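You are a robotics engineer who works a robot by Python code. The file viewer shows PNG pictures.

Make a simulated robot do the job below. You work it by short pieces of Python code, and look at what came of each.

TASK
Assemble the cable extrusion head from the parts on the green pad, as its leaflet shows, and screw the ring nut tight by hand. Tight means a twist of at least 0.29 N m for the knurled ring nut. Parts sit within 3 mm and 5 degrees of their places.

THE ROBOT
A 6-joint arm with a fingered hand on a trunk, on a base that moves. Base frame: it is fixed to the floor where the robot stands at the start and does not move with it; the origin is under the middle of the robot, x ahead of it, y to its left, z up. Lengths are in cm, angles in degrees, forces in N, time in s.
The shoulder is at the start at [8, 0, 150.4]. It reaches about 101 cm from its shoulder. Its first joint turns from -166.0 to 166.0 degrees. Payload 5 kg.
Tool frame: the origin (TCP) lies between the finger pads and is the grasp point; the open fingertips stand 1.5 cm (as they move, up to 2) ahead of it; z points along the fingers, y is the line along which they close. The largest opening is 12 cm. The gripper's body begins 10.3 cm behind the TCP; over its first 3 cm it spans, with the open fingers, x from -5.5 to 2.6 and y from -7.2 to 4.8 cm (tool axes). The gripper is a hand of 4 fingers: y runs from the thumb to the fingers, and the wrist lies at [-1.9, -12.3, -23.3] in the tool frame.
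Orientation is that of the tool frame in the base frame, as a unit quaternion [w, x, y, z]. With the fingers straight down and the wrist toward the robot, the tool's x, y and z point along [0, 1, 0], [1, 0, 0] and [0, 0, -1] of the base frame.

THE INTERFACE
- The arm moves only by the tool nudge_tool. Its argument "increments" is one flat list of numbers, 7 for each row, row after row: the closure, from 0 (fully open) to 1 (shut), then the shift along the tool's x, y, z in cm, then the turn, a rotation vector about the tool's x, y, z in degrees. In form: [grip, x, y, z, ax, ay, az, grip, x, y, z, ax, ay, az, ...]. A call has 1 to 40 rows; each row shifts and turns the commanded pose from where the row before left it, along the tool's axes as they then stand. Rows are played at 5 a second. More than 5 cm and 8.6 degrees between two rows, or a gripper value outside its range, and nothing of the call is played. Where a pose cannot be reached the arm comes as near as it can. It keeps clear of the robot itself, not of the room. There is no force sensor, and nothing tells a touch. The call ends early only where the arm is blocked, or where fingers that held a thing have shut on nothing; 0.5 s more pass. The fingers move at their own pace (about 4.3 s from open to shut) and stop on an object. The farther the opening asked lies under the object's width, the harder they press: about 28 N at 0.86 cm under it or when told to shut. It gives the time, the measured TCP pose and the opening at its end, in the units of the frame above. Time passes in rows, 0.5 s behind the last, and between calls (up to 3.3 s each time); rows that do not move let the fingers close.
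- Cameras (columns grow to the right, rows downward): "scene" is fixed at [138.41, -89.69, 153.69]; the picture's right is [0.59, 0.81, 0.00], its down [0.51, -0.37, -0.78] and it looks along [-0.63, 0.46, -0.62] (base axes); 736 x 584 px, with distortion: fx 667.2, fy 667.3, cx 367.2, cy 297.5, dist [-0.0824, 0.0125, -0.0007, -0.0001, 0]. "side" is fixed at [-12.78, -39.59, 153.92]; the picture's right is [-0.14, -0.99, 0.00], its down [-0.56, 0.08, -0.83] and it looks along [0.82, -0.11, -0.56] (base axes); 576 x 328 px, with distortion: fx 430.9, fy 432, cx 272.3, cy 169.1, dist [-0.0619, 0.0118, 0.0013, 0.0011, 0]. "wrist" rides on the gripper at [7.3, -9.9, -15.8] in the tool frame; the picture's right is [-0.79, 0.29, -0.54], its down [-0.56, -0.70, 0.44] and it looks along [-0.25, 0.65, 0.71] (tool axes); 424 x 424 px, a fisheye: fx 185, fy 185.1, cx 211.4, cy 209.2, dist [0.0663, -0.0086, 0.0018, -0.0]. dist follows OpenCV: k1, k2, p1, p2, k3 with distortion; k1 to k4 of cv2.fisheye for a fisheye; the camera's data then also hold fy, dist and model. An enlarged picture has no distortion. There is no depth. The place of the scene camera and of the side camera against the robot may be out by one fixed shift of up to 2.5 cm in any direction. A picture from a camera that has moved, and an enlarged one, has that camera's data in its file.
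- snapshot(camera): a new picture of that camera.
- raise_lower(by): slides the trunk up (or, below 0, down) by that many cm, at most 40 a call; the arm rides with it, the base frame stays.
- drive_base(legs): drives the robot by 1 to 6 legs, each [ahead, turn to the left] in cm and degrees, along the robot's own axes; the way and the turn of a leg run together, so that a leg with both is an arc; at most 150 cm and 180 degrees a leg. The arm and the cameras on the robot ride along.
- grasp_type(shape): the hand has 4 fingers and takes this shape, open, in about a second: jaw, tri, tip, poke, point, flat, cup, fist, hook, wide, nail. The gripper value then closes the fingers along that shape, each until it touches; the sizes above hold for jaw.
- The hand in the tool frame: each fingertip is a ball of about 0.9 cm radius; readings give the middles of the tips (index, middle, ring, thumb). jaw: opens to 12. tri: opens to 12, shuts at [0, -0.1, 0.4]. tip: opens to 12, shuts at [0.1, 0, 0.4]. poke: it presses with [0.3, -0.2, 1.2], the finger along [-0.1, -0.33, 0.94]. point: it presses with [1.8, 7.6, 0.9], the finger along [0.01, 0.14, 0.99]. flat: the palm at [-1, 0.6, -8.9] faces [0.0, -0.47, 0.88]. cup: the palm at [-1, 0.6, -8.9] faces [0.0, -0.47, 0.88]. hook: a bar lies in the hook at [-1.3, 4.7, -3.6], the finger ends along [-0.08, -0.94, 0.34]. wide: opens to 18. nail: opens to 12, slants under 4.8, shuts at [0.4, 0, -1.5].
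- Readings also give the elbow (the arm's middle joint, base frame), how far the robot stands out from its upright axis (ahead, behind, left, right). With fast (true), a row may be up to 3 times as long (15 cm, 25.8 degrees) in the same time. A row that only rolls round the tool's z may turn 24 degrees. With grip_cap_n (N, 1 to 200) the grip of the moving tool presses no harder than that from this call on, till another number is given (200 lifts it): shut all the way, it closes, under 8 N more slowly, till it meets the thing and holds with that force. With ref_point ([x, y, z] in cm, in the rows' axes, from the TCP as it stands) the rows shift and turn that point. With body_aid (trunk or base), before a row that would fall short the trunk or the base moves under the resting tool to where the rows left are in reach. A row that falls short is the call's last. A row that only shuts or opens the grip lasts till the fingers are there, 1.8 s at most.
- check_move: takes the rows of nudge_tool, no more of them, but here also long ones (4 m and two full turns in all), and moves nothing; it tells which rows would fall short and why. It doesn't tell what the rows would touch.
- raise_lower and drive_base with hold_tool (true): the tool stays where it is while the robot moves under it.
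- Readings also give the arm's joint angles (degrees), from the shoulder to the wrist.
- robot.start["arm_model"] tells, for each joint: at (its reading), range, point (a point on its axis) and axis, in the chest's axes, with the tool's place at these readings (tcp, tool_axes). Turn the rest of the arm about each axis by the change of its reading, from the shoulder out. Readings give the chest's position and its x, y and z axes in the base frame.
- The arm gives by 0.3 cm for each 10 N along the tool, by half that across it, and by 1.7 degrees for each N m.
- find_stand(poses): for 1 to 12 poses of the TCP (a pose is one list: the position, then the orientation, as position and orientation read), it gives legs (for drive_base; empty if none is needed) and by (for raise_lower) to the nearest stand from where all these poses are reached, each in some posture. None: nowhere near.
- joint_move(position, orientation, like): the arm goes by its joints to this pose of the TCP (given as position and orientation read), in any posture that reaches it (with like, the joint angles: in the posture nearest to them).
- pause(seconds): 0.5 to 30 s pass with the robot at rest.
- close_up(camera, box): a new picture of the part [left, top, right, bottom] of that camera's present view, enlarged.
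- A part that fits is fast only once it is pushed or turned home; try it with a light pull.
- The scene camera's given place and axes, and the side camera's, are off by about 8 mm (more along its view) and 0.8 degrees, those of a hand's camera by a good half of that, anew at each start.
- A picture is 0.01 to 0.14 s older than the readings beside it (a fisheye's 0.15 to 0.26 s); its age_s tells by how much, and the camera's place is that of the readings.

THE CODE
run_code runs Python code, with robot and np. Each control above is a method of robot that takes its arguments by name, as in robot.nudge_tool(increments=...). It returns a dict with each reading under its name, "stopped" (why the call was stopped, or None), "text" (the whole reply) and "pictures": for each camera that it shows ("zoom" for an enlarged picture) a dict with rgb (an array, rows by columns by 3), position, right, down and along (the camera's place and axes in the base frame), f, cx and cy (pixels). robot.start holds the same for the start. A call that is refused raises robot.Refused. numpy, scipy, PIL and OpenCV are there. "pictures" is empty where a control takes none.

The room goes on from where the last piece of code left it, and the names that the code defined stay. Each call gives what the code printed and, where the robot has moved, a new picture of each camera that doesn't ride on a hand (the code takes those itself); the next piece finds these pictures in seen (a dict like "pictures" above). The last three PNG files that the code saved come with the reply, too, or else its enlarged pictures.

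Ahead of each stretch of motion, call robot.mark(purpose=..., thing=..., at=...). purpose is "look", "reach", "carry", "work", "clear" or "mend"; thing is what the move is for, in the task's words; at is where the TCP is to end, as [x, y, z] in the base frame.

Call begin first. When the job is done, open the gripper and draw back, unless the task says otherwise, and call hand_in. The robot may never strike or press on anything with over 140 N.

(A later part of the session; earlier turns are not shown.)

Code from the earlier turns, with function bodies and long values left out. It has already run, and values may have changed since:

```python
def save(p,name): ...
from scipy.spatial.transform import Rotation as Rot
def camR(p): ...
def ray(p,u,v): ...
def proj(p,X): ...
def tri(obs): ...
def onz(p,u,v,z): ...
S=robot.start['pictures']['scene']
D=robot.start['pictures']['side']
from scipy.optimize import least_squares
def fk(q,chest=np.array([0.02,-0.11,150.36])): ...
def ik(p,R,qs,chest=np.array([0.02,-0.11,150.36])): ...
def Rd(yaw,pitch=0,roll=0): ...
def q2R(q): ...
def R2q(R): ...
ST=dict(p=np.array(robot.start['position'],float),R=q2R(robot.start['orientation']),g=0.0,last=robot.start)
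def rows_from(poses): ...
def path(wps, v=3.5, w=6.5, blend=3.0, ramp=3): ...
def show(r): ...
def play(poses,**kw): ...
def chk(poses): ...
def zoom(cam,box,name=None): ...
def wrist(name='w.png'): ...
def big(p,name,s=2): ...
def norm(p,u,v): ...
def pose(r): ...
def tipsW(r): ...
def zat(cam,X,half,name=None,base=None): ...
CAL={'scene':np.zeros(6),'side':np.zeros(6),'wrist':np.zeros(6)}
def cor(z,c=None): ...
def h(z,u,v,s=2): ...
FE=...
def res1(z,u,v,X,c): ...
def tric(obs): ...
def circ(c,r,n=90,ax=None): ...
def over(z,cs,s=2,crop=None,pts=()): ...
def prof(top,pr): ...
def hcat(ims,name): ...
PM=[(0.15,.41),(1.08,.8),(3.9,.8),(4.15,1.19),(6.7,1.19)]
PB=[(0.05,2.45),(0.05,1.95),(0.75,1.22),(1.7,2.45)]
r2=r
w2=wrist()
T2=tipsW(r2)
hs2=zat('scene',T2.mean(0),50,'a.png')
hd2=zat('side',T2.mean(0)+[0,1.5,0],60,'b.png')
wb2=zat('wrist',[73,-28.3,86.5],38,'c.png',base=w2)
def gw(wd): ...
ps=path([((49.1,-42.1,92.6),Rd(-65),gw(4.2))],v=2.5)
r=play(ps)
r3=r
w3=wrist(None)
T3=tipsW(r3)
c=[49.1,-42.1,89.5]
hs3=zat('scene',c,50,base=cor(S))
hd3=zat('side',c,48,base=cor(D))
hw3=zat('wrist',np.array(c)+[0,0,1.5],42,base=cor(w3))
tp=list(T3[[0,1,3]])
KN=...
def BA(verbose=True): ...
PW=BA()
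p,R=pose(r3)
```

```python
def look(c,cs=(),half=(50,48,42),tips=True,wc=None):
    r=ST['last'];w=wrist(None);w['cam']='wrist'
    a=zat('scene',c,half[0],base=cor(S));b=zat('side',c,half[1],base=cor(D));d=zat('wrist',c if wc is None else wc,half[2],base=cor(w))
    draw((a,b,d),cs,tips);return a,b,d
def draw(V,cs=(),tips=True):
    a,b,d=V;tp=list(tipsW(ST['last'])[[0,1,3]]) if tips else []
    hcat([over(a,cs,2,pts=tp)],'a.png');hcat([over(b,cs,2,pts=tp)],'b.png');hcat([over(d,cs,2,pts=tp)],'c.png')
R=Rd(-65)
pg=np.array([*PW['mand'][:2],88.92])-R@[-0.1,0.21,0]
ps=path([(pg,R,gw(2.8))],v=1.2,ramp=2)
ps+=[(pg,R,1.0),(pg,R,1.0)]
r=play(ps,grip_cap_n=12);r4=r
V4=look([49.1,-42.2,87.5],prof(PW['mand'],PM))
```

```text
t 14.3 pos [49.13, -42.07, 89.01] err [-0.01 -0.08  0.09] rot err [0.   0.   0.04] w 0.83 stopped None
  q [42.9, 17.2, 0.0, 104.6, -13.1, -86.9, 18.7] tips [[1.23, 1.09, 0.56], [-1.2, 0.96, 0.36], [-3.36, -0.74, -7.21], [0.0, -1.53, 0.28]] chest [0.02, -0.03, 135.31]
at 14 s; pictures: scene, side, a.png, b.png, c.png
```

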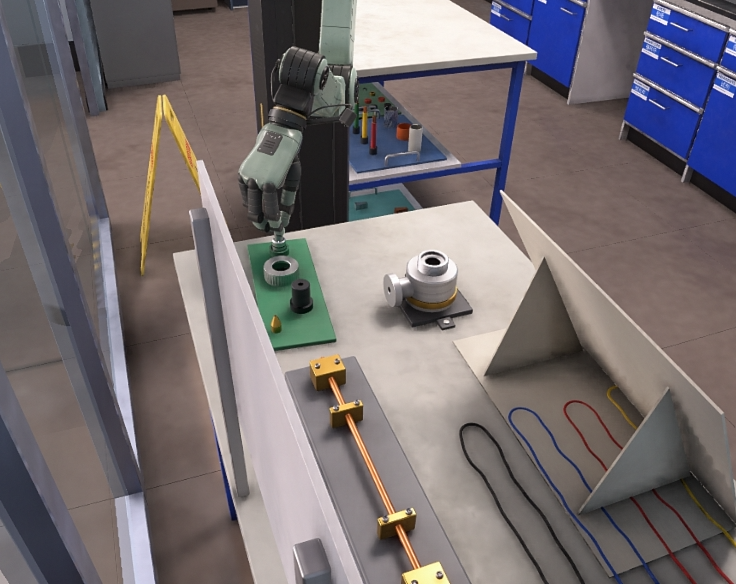

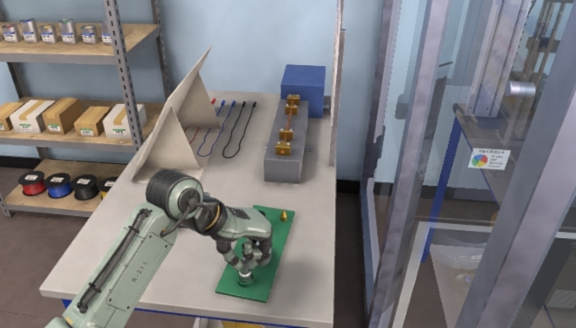

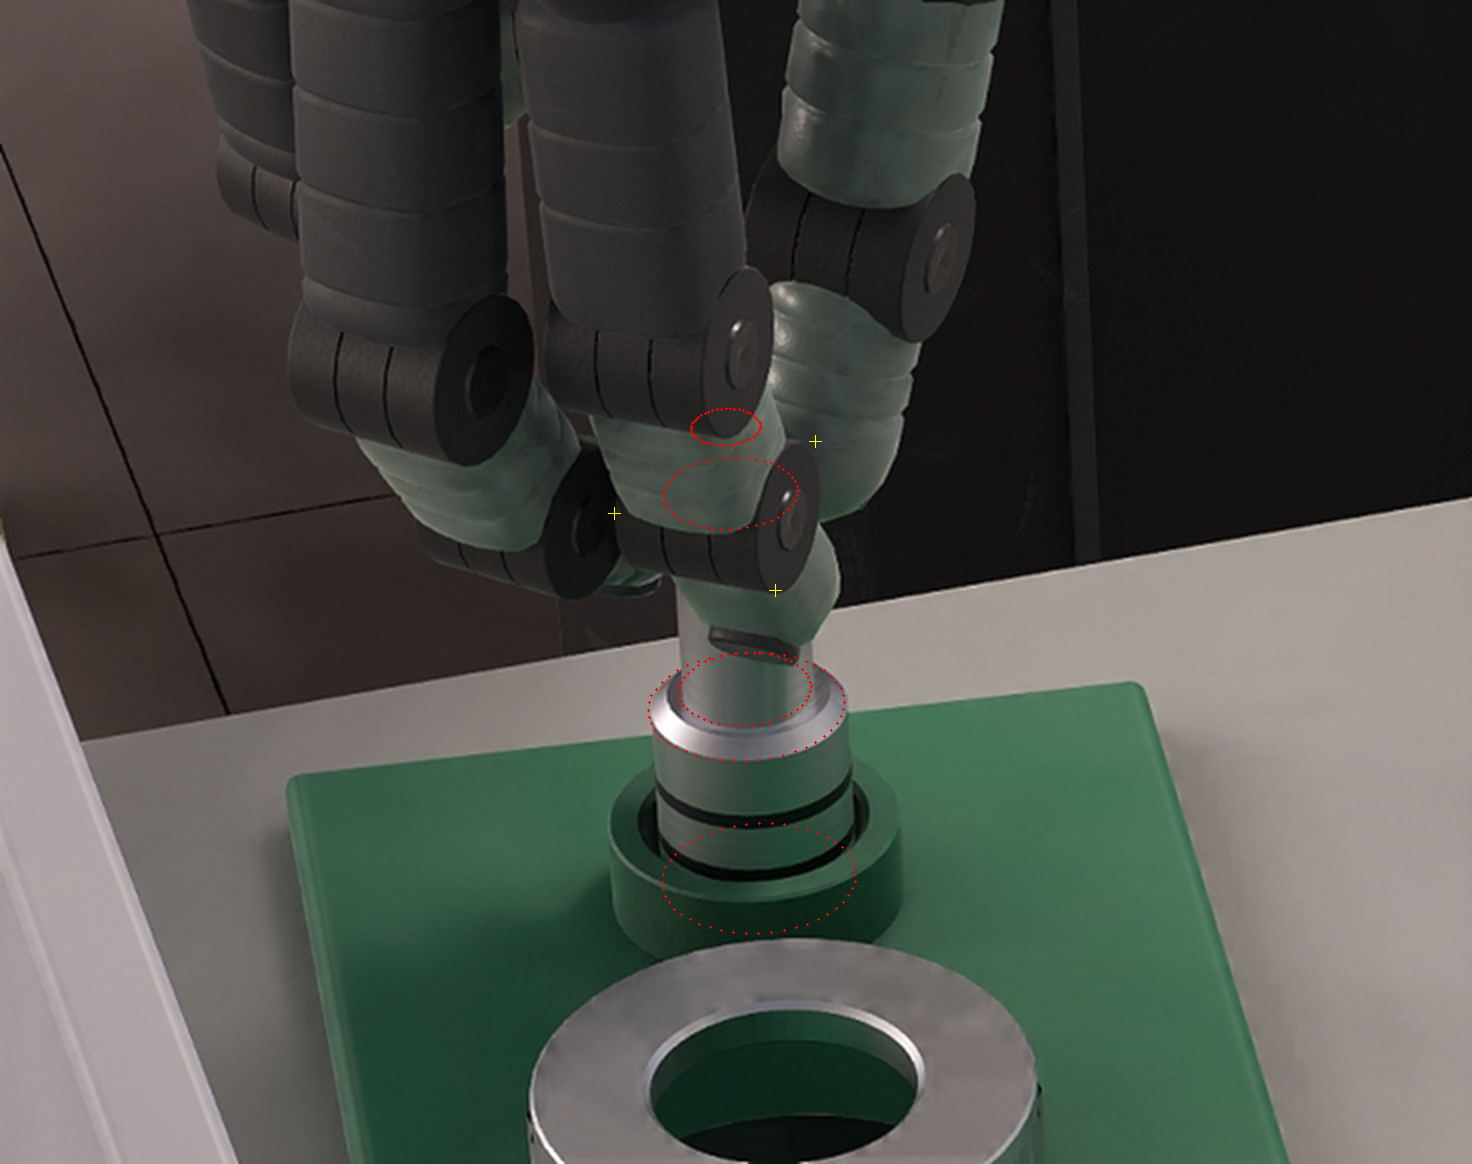

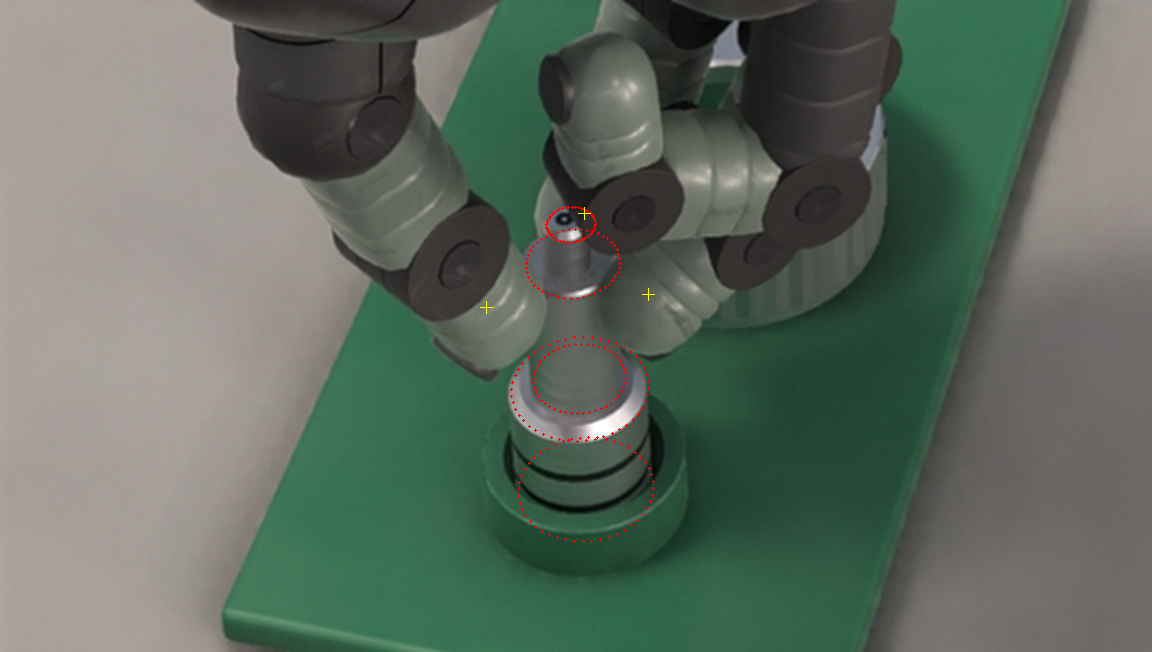

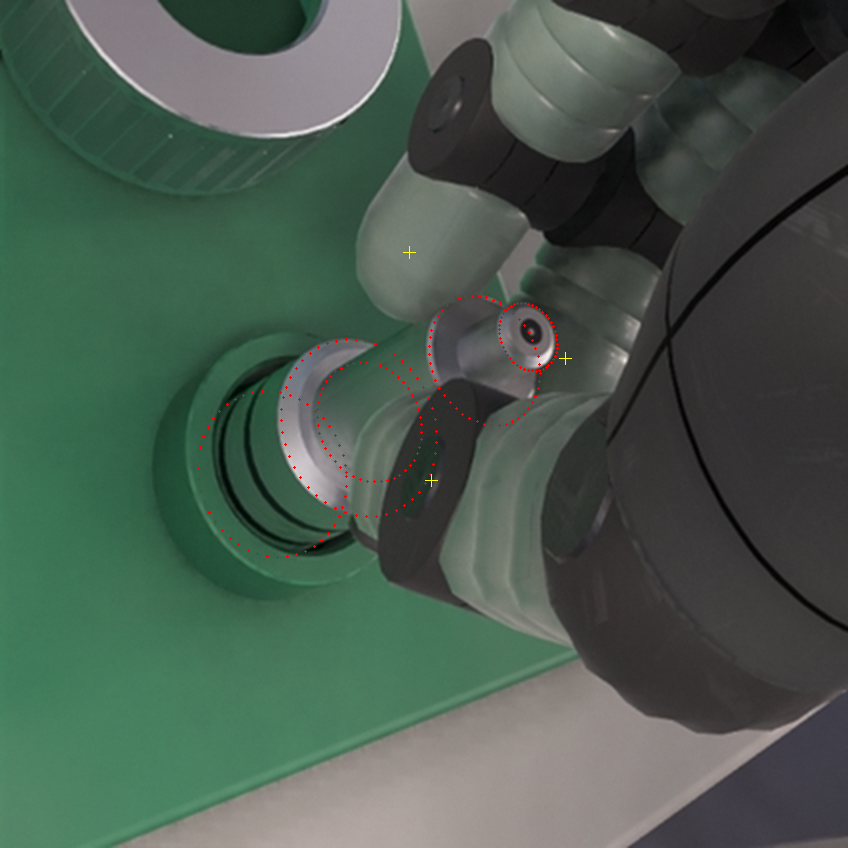

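```python
B=PW['body'].copy()
pt=np.array([B[0],B[1],97.7])-R@[0.0,0.12,0]
robot.mark(purpose='carry',thing='steel mandrel',at=[round(pt[0],1),round(pt[1],1),92.4])
ps=path([(pg+[0,0,3.5],R,1,1.0),(pg+[4,2.3,8.3],R,1,2.2),(pt+[-5,-2.8,1.2],R,1,3),(pt,R,1,2)])
r=play(ps);r5=r
p,Rm=pose(r)
mt=p+Rm@[0,0.12,-0.95]
V5=look(B+[0,0,3.3],prof(mt,PM)+prof(B,PB),half=(50,52,45))
```

```text
t 18.6 pos [74.44, -27.84, 97.56] err [ 0.13 -0.02 -0.14] rot err [0.   0.   0.04] w 0.74 stopped None
  q [16.4, 42.4, 0.0, 76.4, -26.9, -92.0, 41.1] tips [[1.03, 1.09, 0.37], [-1.22, 0.95, 0.58], [-3.26, -0.53, -7.8], [-0.01, -1.44, 0.26]] chest [0.05, -0.03, 135.31]
at 19 s; pictures: scene, side, a.png, b.png, c.png
```

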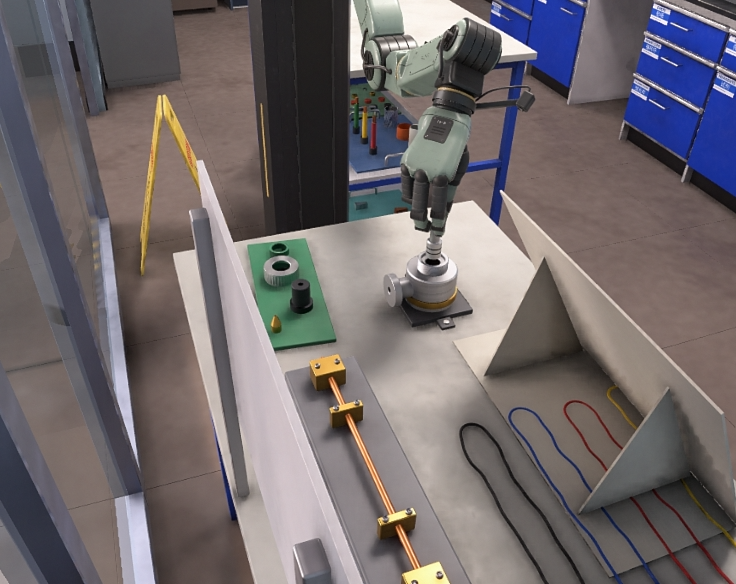

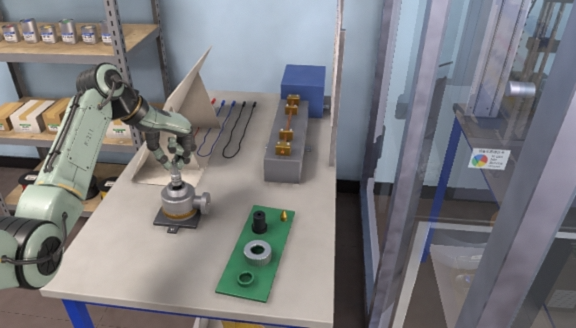

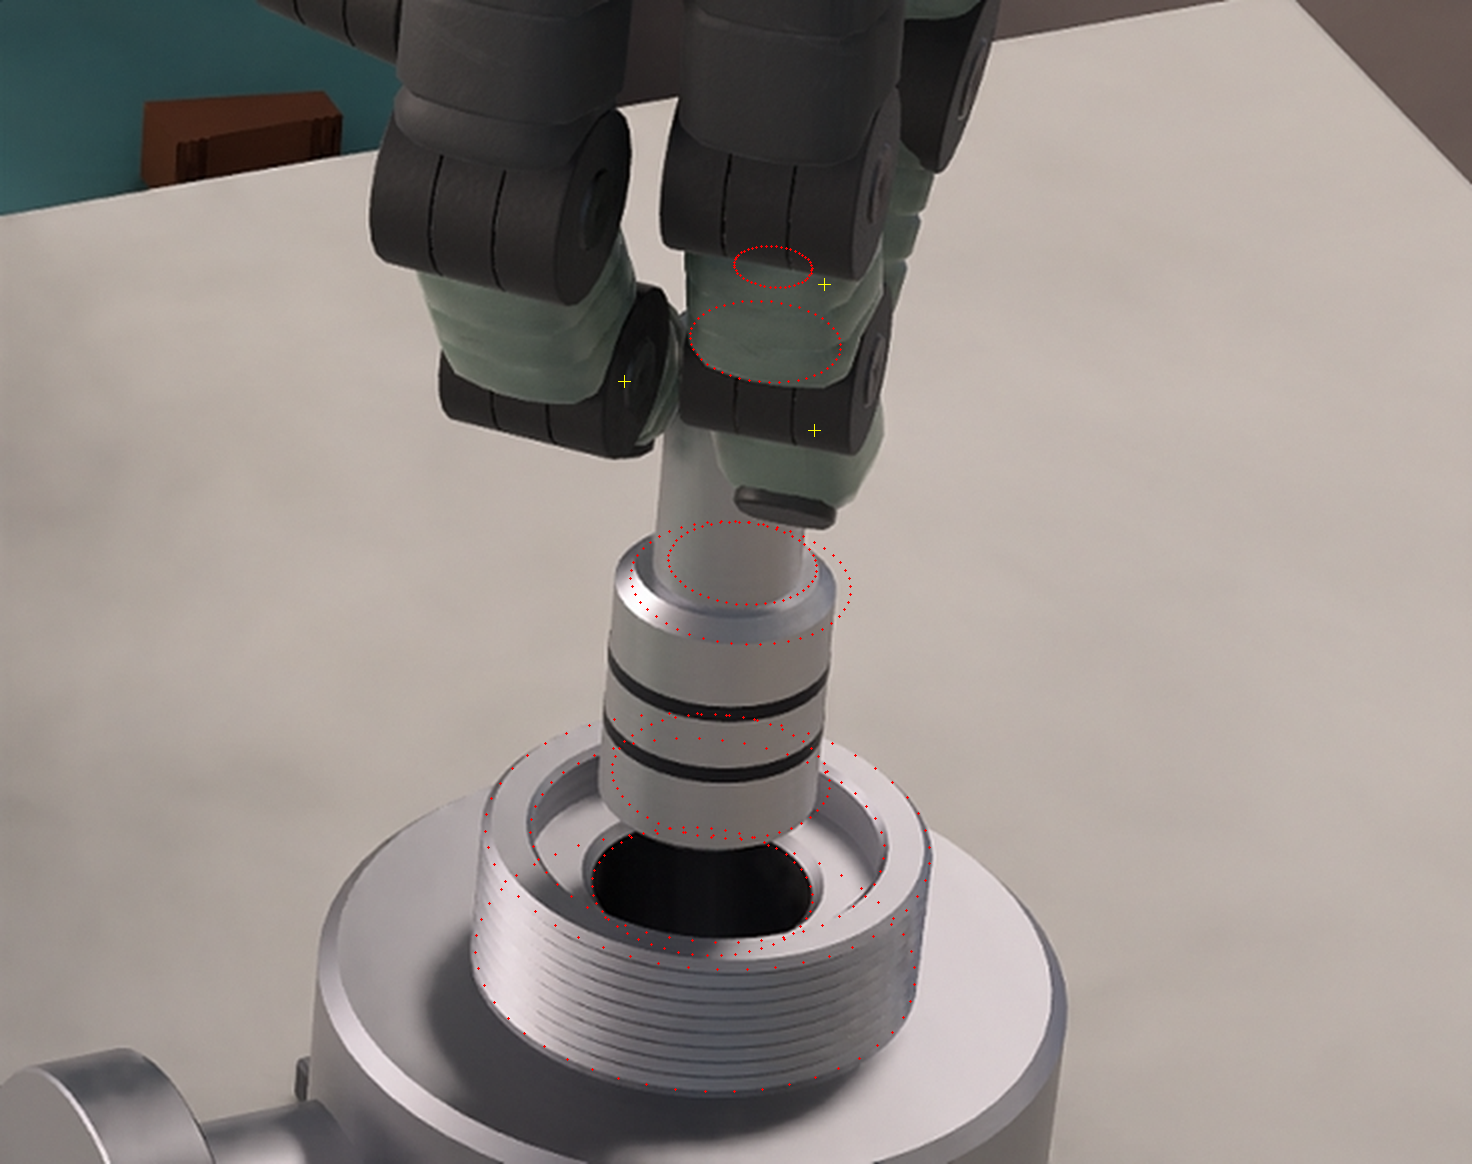

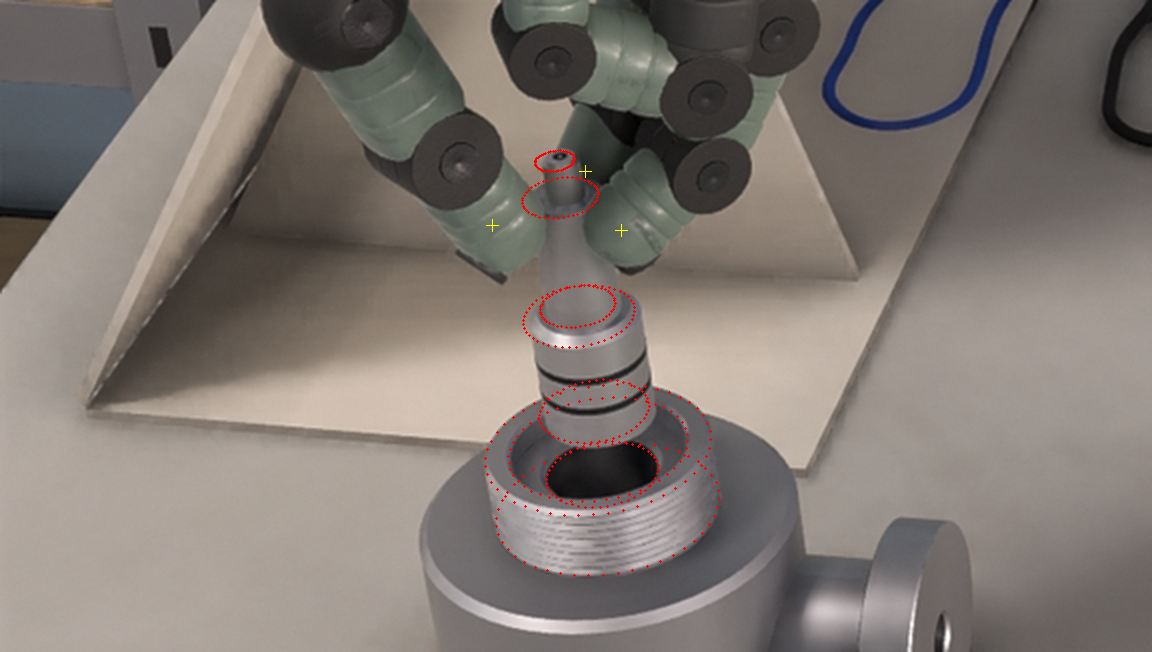

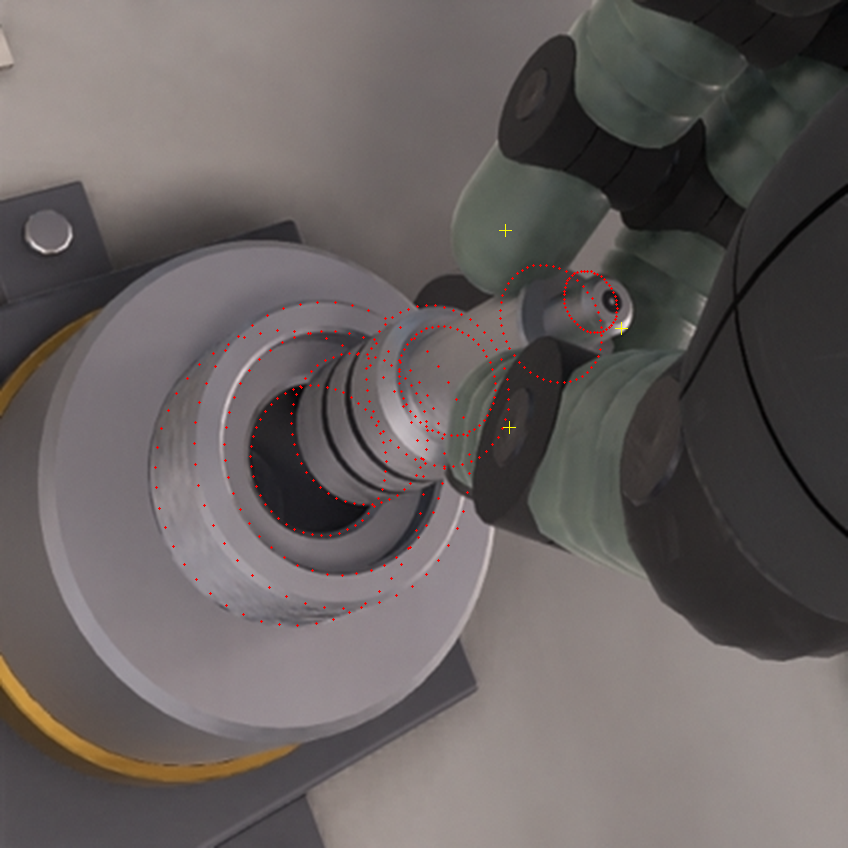

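```python
def fitaxis(top0,obs,free={},tilt_sd=10):
    # obs: (kind,(z,u,v),d,r); kind 'pt' axis point, 'sil' cylinder outline, 'cir' circle edge; d or r may be names in free
    ks=list(free)
    def f(x):
        top=x[:3];a=np.array([x[3],x[4],1]);a/=np.linalg.norm(a);F=dict(zip(ks,x[5:]));r=[]
        for kind,(z,u,v),d,rad in obs:
            d=F.get(d,d);rad=F.get(rad,rad);o,e=ray(cor(z),u,v);s=.03 if z['cam']!='scene' else .02
            if z['cam']=='wrist': o=o+z.get('fix',0)
            if kind=='pt': q=top-a*d-o;r+=list((q-e*(q@e))/s)
            elif kind=='sil': n=np.cross(a,e);n/=np.linalg.norm(n);r.append((abs((top-o)@n)-rad)/s)
            else:
                c=top-a*d;X=o+e*((c-o)@a)/(e@a);m=(X-c)/np.linalg.norm(X-c);t=np.cross(a,m);n=np.cross(t,e);n/=np.linalg.norm(n)
                r.append((np.linalg.norm(X-c)-rad)*abs(m@n)/s)
        r+=[(F[k]-free[k][0])/free[k][1] for k in ks]+list(np.degrees(x[3:5])/tilt_sd)+list((top-top0)/2)
        return np.array(r)
    s=least_squares(f,np.r_[top0,0,0,[free[k][0] for k in ks]]);x=s.x;a=np.array([x[3],x[4],1]);a/=np.linalg.norm(a)
    sdv=np.sqrt(np.diag(np.linalg.inv(s.jac.T@s.jac)))
    print('top',x[:3],'lean deg',np.degrees(x[3:5]),dict(zip(ks,x[5:].round(2))),'sd',sdv[:3],np.degrees(sdv[3:5]),'\n res',s.fun.round(1))
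    return x[:3],a
a,b,d=V5
ob=[('pt',h(b,559.5,156.5),0,0),('pt',h(d,610,301),0,0)]
ob+=[('sil',h(*o),0,'r') for o in [(a,614,600),(a,599,790),(a,836,590),(a,818,800),(b,532,330),(b,546,420),(b,641,315),(b,654,405),(d,345,351),(d,420,490)]]
ob+=[('cir',h(*o),'d1','r') for o in [(a,720,714),(b,590,380),(d,349,400)]]+[('cir',h(*o),'d2','r') for o in [(a,715,775),(b,593,410),(d,323,412)]]+[('cir',h(*o),'d3','r') for o in [(a,712,849),(b,600,445),(d,297,425)]]
mt,ma=fitaxis(mt,ob,dict(r=(1.19,.05),d1=(5.1,.5),d2=(5.9,.5),d3=(6.8,.5)))
print('bottom',mt-6.9*ma,'B',B,'tool',Rm.T@(mt-p))
ob=[('cir',h(*o),'d','r') for o in [(a,591,880),(a,813,893),(a,610,845),(a,795,853),(b,547,485),(b,658,467),(b,565,456),(d,250,450),(d,325,534),(d,270,505),(d,270,399)]]
Bf,_=fitaxis(B,ob,dict(d=(.75,.001),r=(1.22,.05)),tilt_sd=.01)
```

```text
top [ 74.37 -28.1   98.52] lean deg [-0.77 -0.19] {'r': np.float64(1.19), 'd1': np.float64(5.04), 'd2': np.float64(5.84), 'd3': np.float64(6.81)} sd [0.02 0.02 0.03] [0.27 0.24] 
 res [-0.1 -0.3 -0.2  0.7 -0.4  0.3 -0.  -0.  -0.2  0.9 -1.2 -0.6 -0.2 -0.4 -0.7  2.3  0.6 -0.8 -0.3  0.3 -0.8  0.5  0.8 -1.  -0.4 -0.  -0.1 -0.1  0.  -0.1 -0.
 -0.1 -0.1  0. ]
bottom [ 74.46 -28.08  91.62] B [ 74.36 -27.93  90.93] tool [-0.18  0.21 -0.96]
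top [ 74.37 -27.94  90.98] lean deg [ 0. -0.] {'d': np.float64(0.75), 'r': np.float64(1.23)} sd [0.01 0.01 0.02] [0.01 0.01] 
 res [-0.2 -0.4  0.4  2.  -0.1 -0.2 -3.1  0.5 -0.2 -0.9  1.4 -0.   0.3  0.  -0.   0.  -0.   0. ]
at 19 s; pictures: none, as the robot has not moved
```

```python
def align(pivot,axis,target_xy,k=1.0):
    Q=Rot.from_rotvec(k*np.cross(axis,[0,0,1])).as_matrix()
    pn=pivot+Q@(ST['p']-pivot);pn[:2]+=np.array(target_xy[:2])-pivot[:2]
    return pn,Q@ST['R']
B=np.array([74.37,-27.94,90.96])
pn,Rn=align(mt-6.85*ma,ma,B)
ps=path([(pn-[0,0,.6],Rn,1,.4),(pn-[0,0,2.4],Rn,1,.4)],ramp=1.5)
r=play(ps);r6=r
p,Rm=pose(r)
V6=look(B+[0,0,2],prof([B[0],B[1],p[2]+.96],PM)+prof(B,PB),half=(50,48,40))
```

```text
t 20.3 pos [74.42, -27.7, 95.18] err [ 0.12 -0.04 -0.12] rot err [ 0.02 -0.   -0.07] w 0.74 stopped None
  q [16.2, 41.5, 0.0, 74.1, -27.2, -89.8, 42.3] tips [[1.03, 1.09, 0.37], [-1.22, 0.95, 0.58], [-3.26, -0.53, -7.8], [-0.01, -1.44, 0.26]] chest [0.05, -0.03, 135.31]
at 20 s; pictures: scene, side, a.png, b.png, c.png
```

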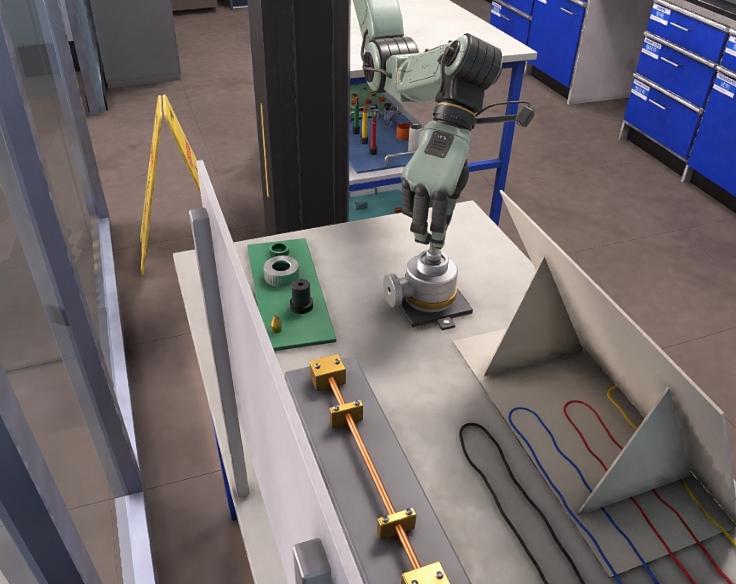

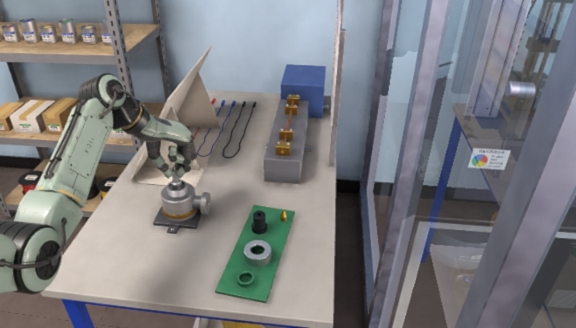

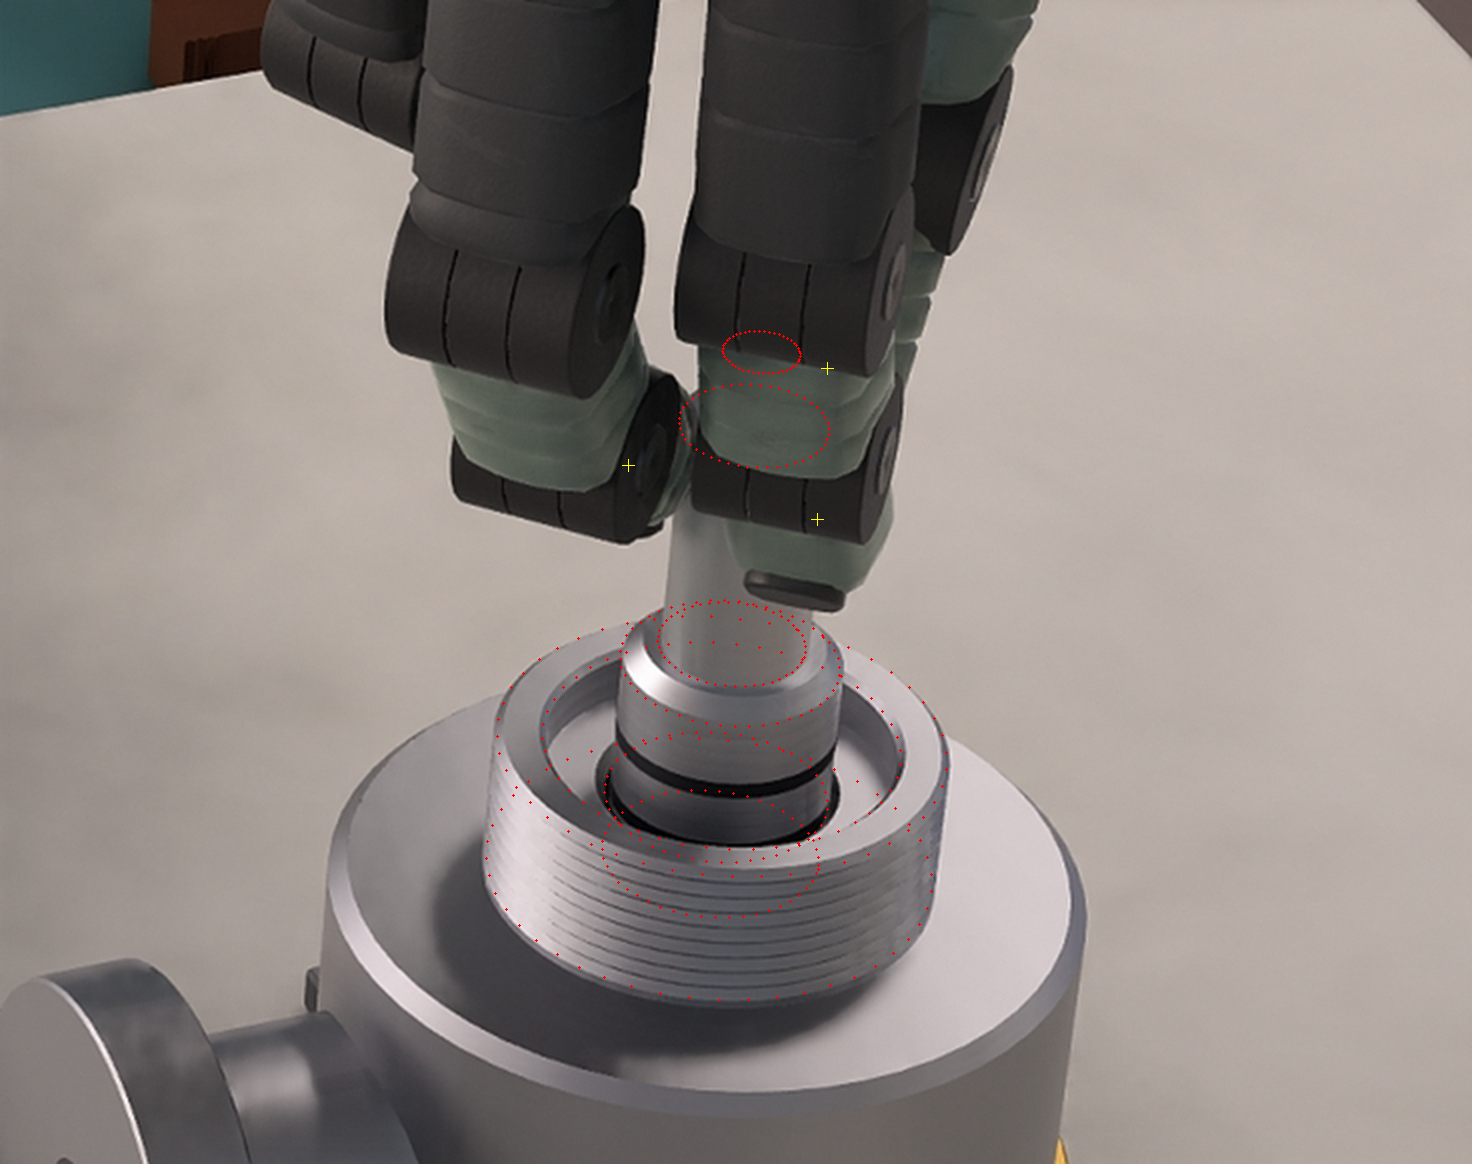

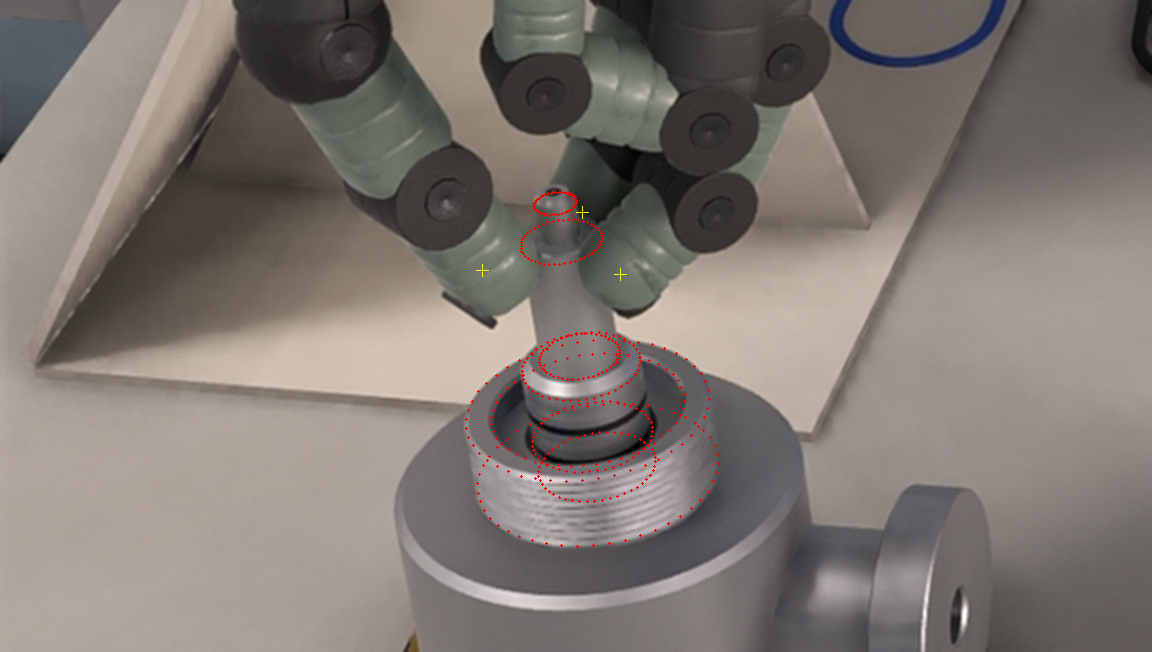

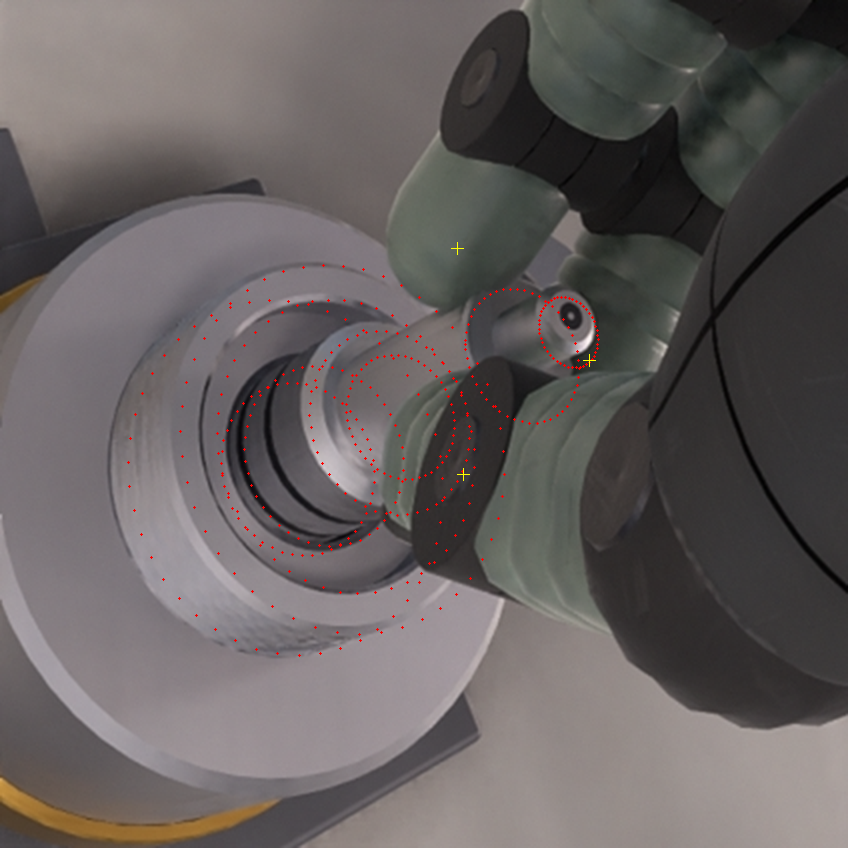

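```python
pn=ST['p']+[-0.04,-0.05,0]
ps=path([(pn-[0,0,.4],Rn,1,.4),(np.array([pn[0],pn[1],92.65]),Rn,1,.4)],ramp=1.5)
r=play(ps);r7=r
```

```text
t 22.4 pos [74.15, -27.76, 92.61] err [-0.11 -0.05 -0.04] rot err [ 0.13  0.02 -0.07] w 0.74 stopped None
  q [16.3, 40.1, 0.0, 72.1, -27.2, -86.7, 43.8] tips [[1.03, 1.09, 0.37], [-1.22, 0.95, 0.58], [-3.26, -0.53, -7.8], [-0.01, -1.44, 0.26]] chest [0.05, -0.02, 135.31]
at 22 s; pictures: scene, side
```

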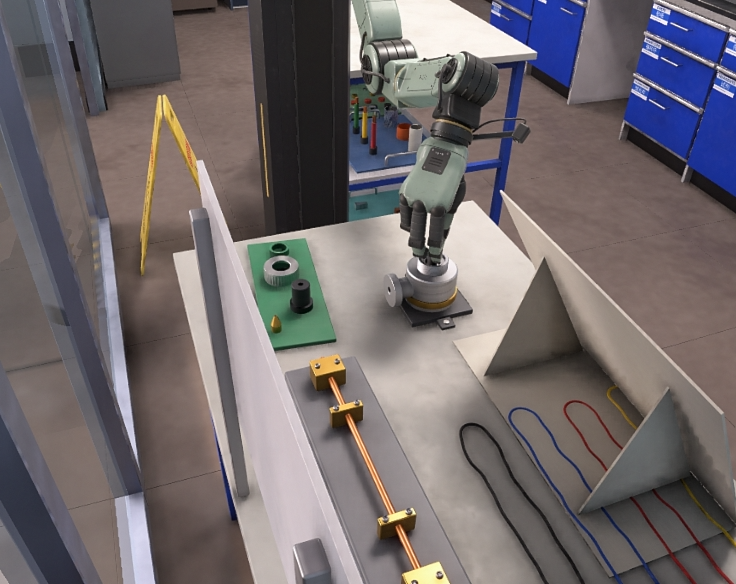

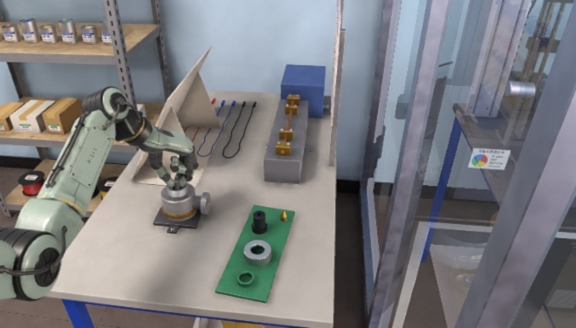

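```python
def now():
    r=robot.snapshot(camera='wrist')
    if 'position' in r: show(r)
    else: print(r['text'])
    return r
rr=now()
p,Rm=pose(ST['last'])
V7=look(B+[0,0,1],prof([B[0],B[1],p[2]+.96],PM[:2])+prof(B,PB),half=(50,48,36))
```

```text
taken
at 22 s; pictures: a.png, b.png, c.png
```

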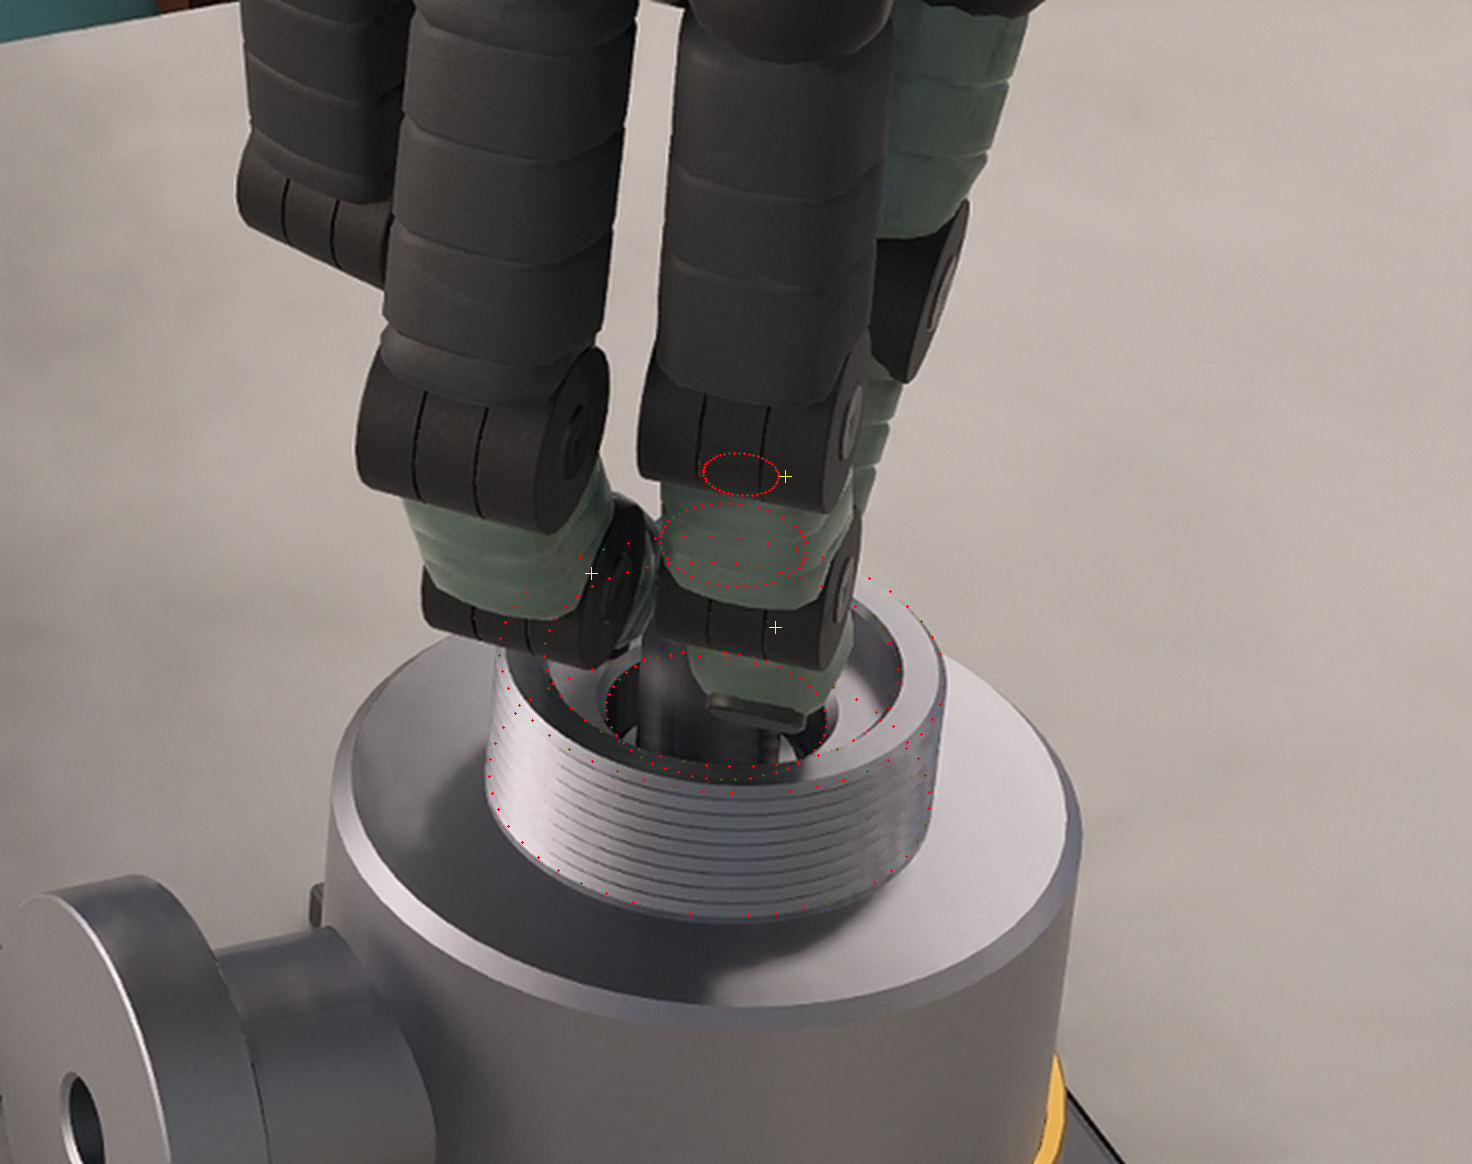

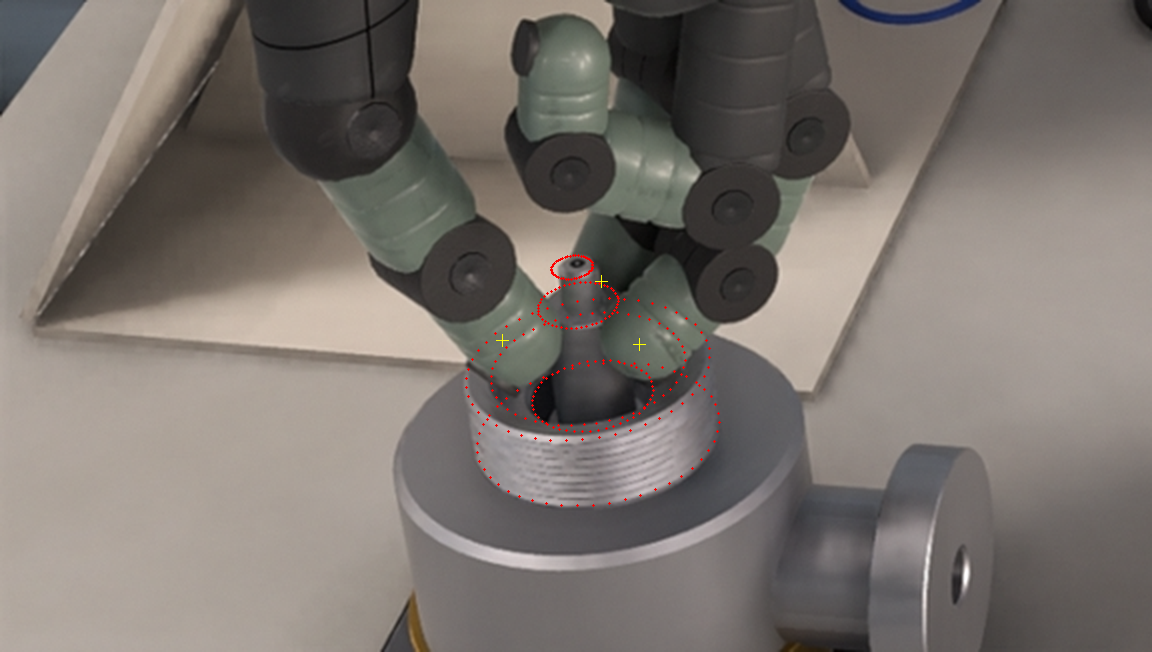

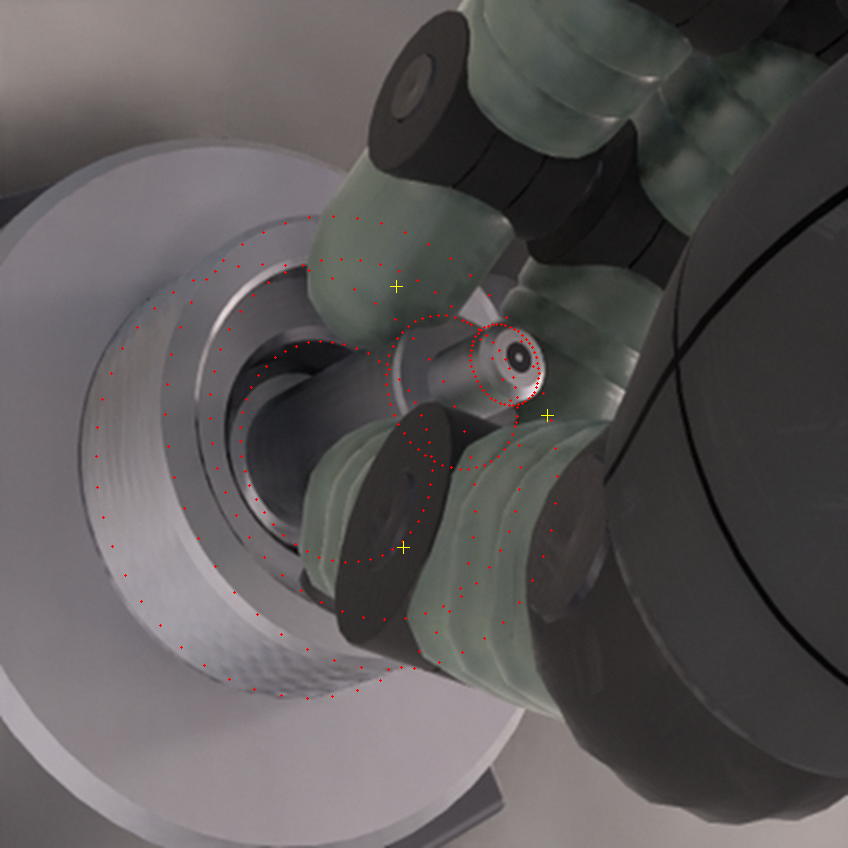

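```python
pn=np.array([ST['p'][0]+0.04,ST['p'][1]+0.02,92.0])
robot.mark(purpose='work',thing='steel mandrel',at=[round(float(x),1) for x in pn])
r=play(path([(pn,Rn,1,.2)],ramp=1.5)+[(pn,Rn,1)]);r8=r
p,Rm=pose(r)
V8=look(B+[0,0,1],prof([B[0],B[1],p[2]+.96],PM[:2])+prof(B,PB),half=(50,48,36))
```

```text
t 23.7 pos [74.44, -27.79, 92.11] err [ 0.14 -0.1   0.11] rot err [ 0.02 -0.   -0.07] w 0.74 stopped None
  q [16.3, 40.0, 0.0, 71.5, -27.2, -86.1, 44.2] tips [[1.03, 1.09, 0.37], [-1.16, 0.98, 0.38], [-3.26, -0.53, -7.8], [-0.01, -1.44, 0.26]] chest [0.0, -0.01, 135.32]
at 24 s; pictures: scene, side, a.png, b.png, c.png
```

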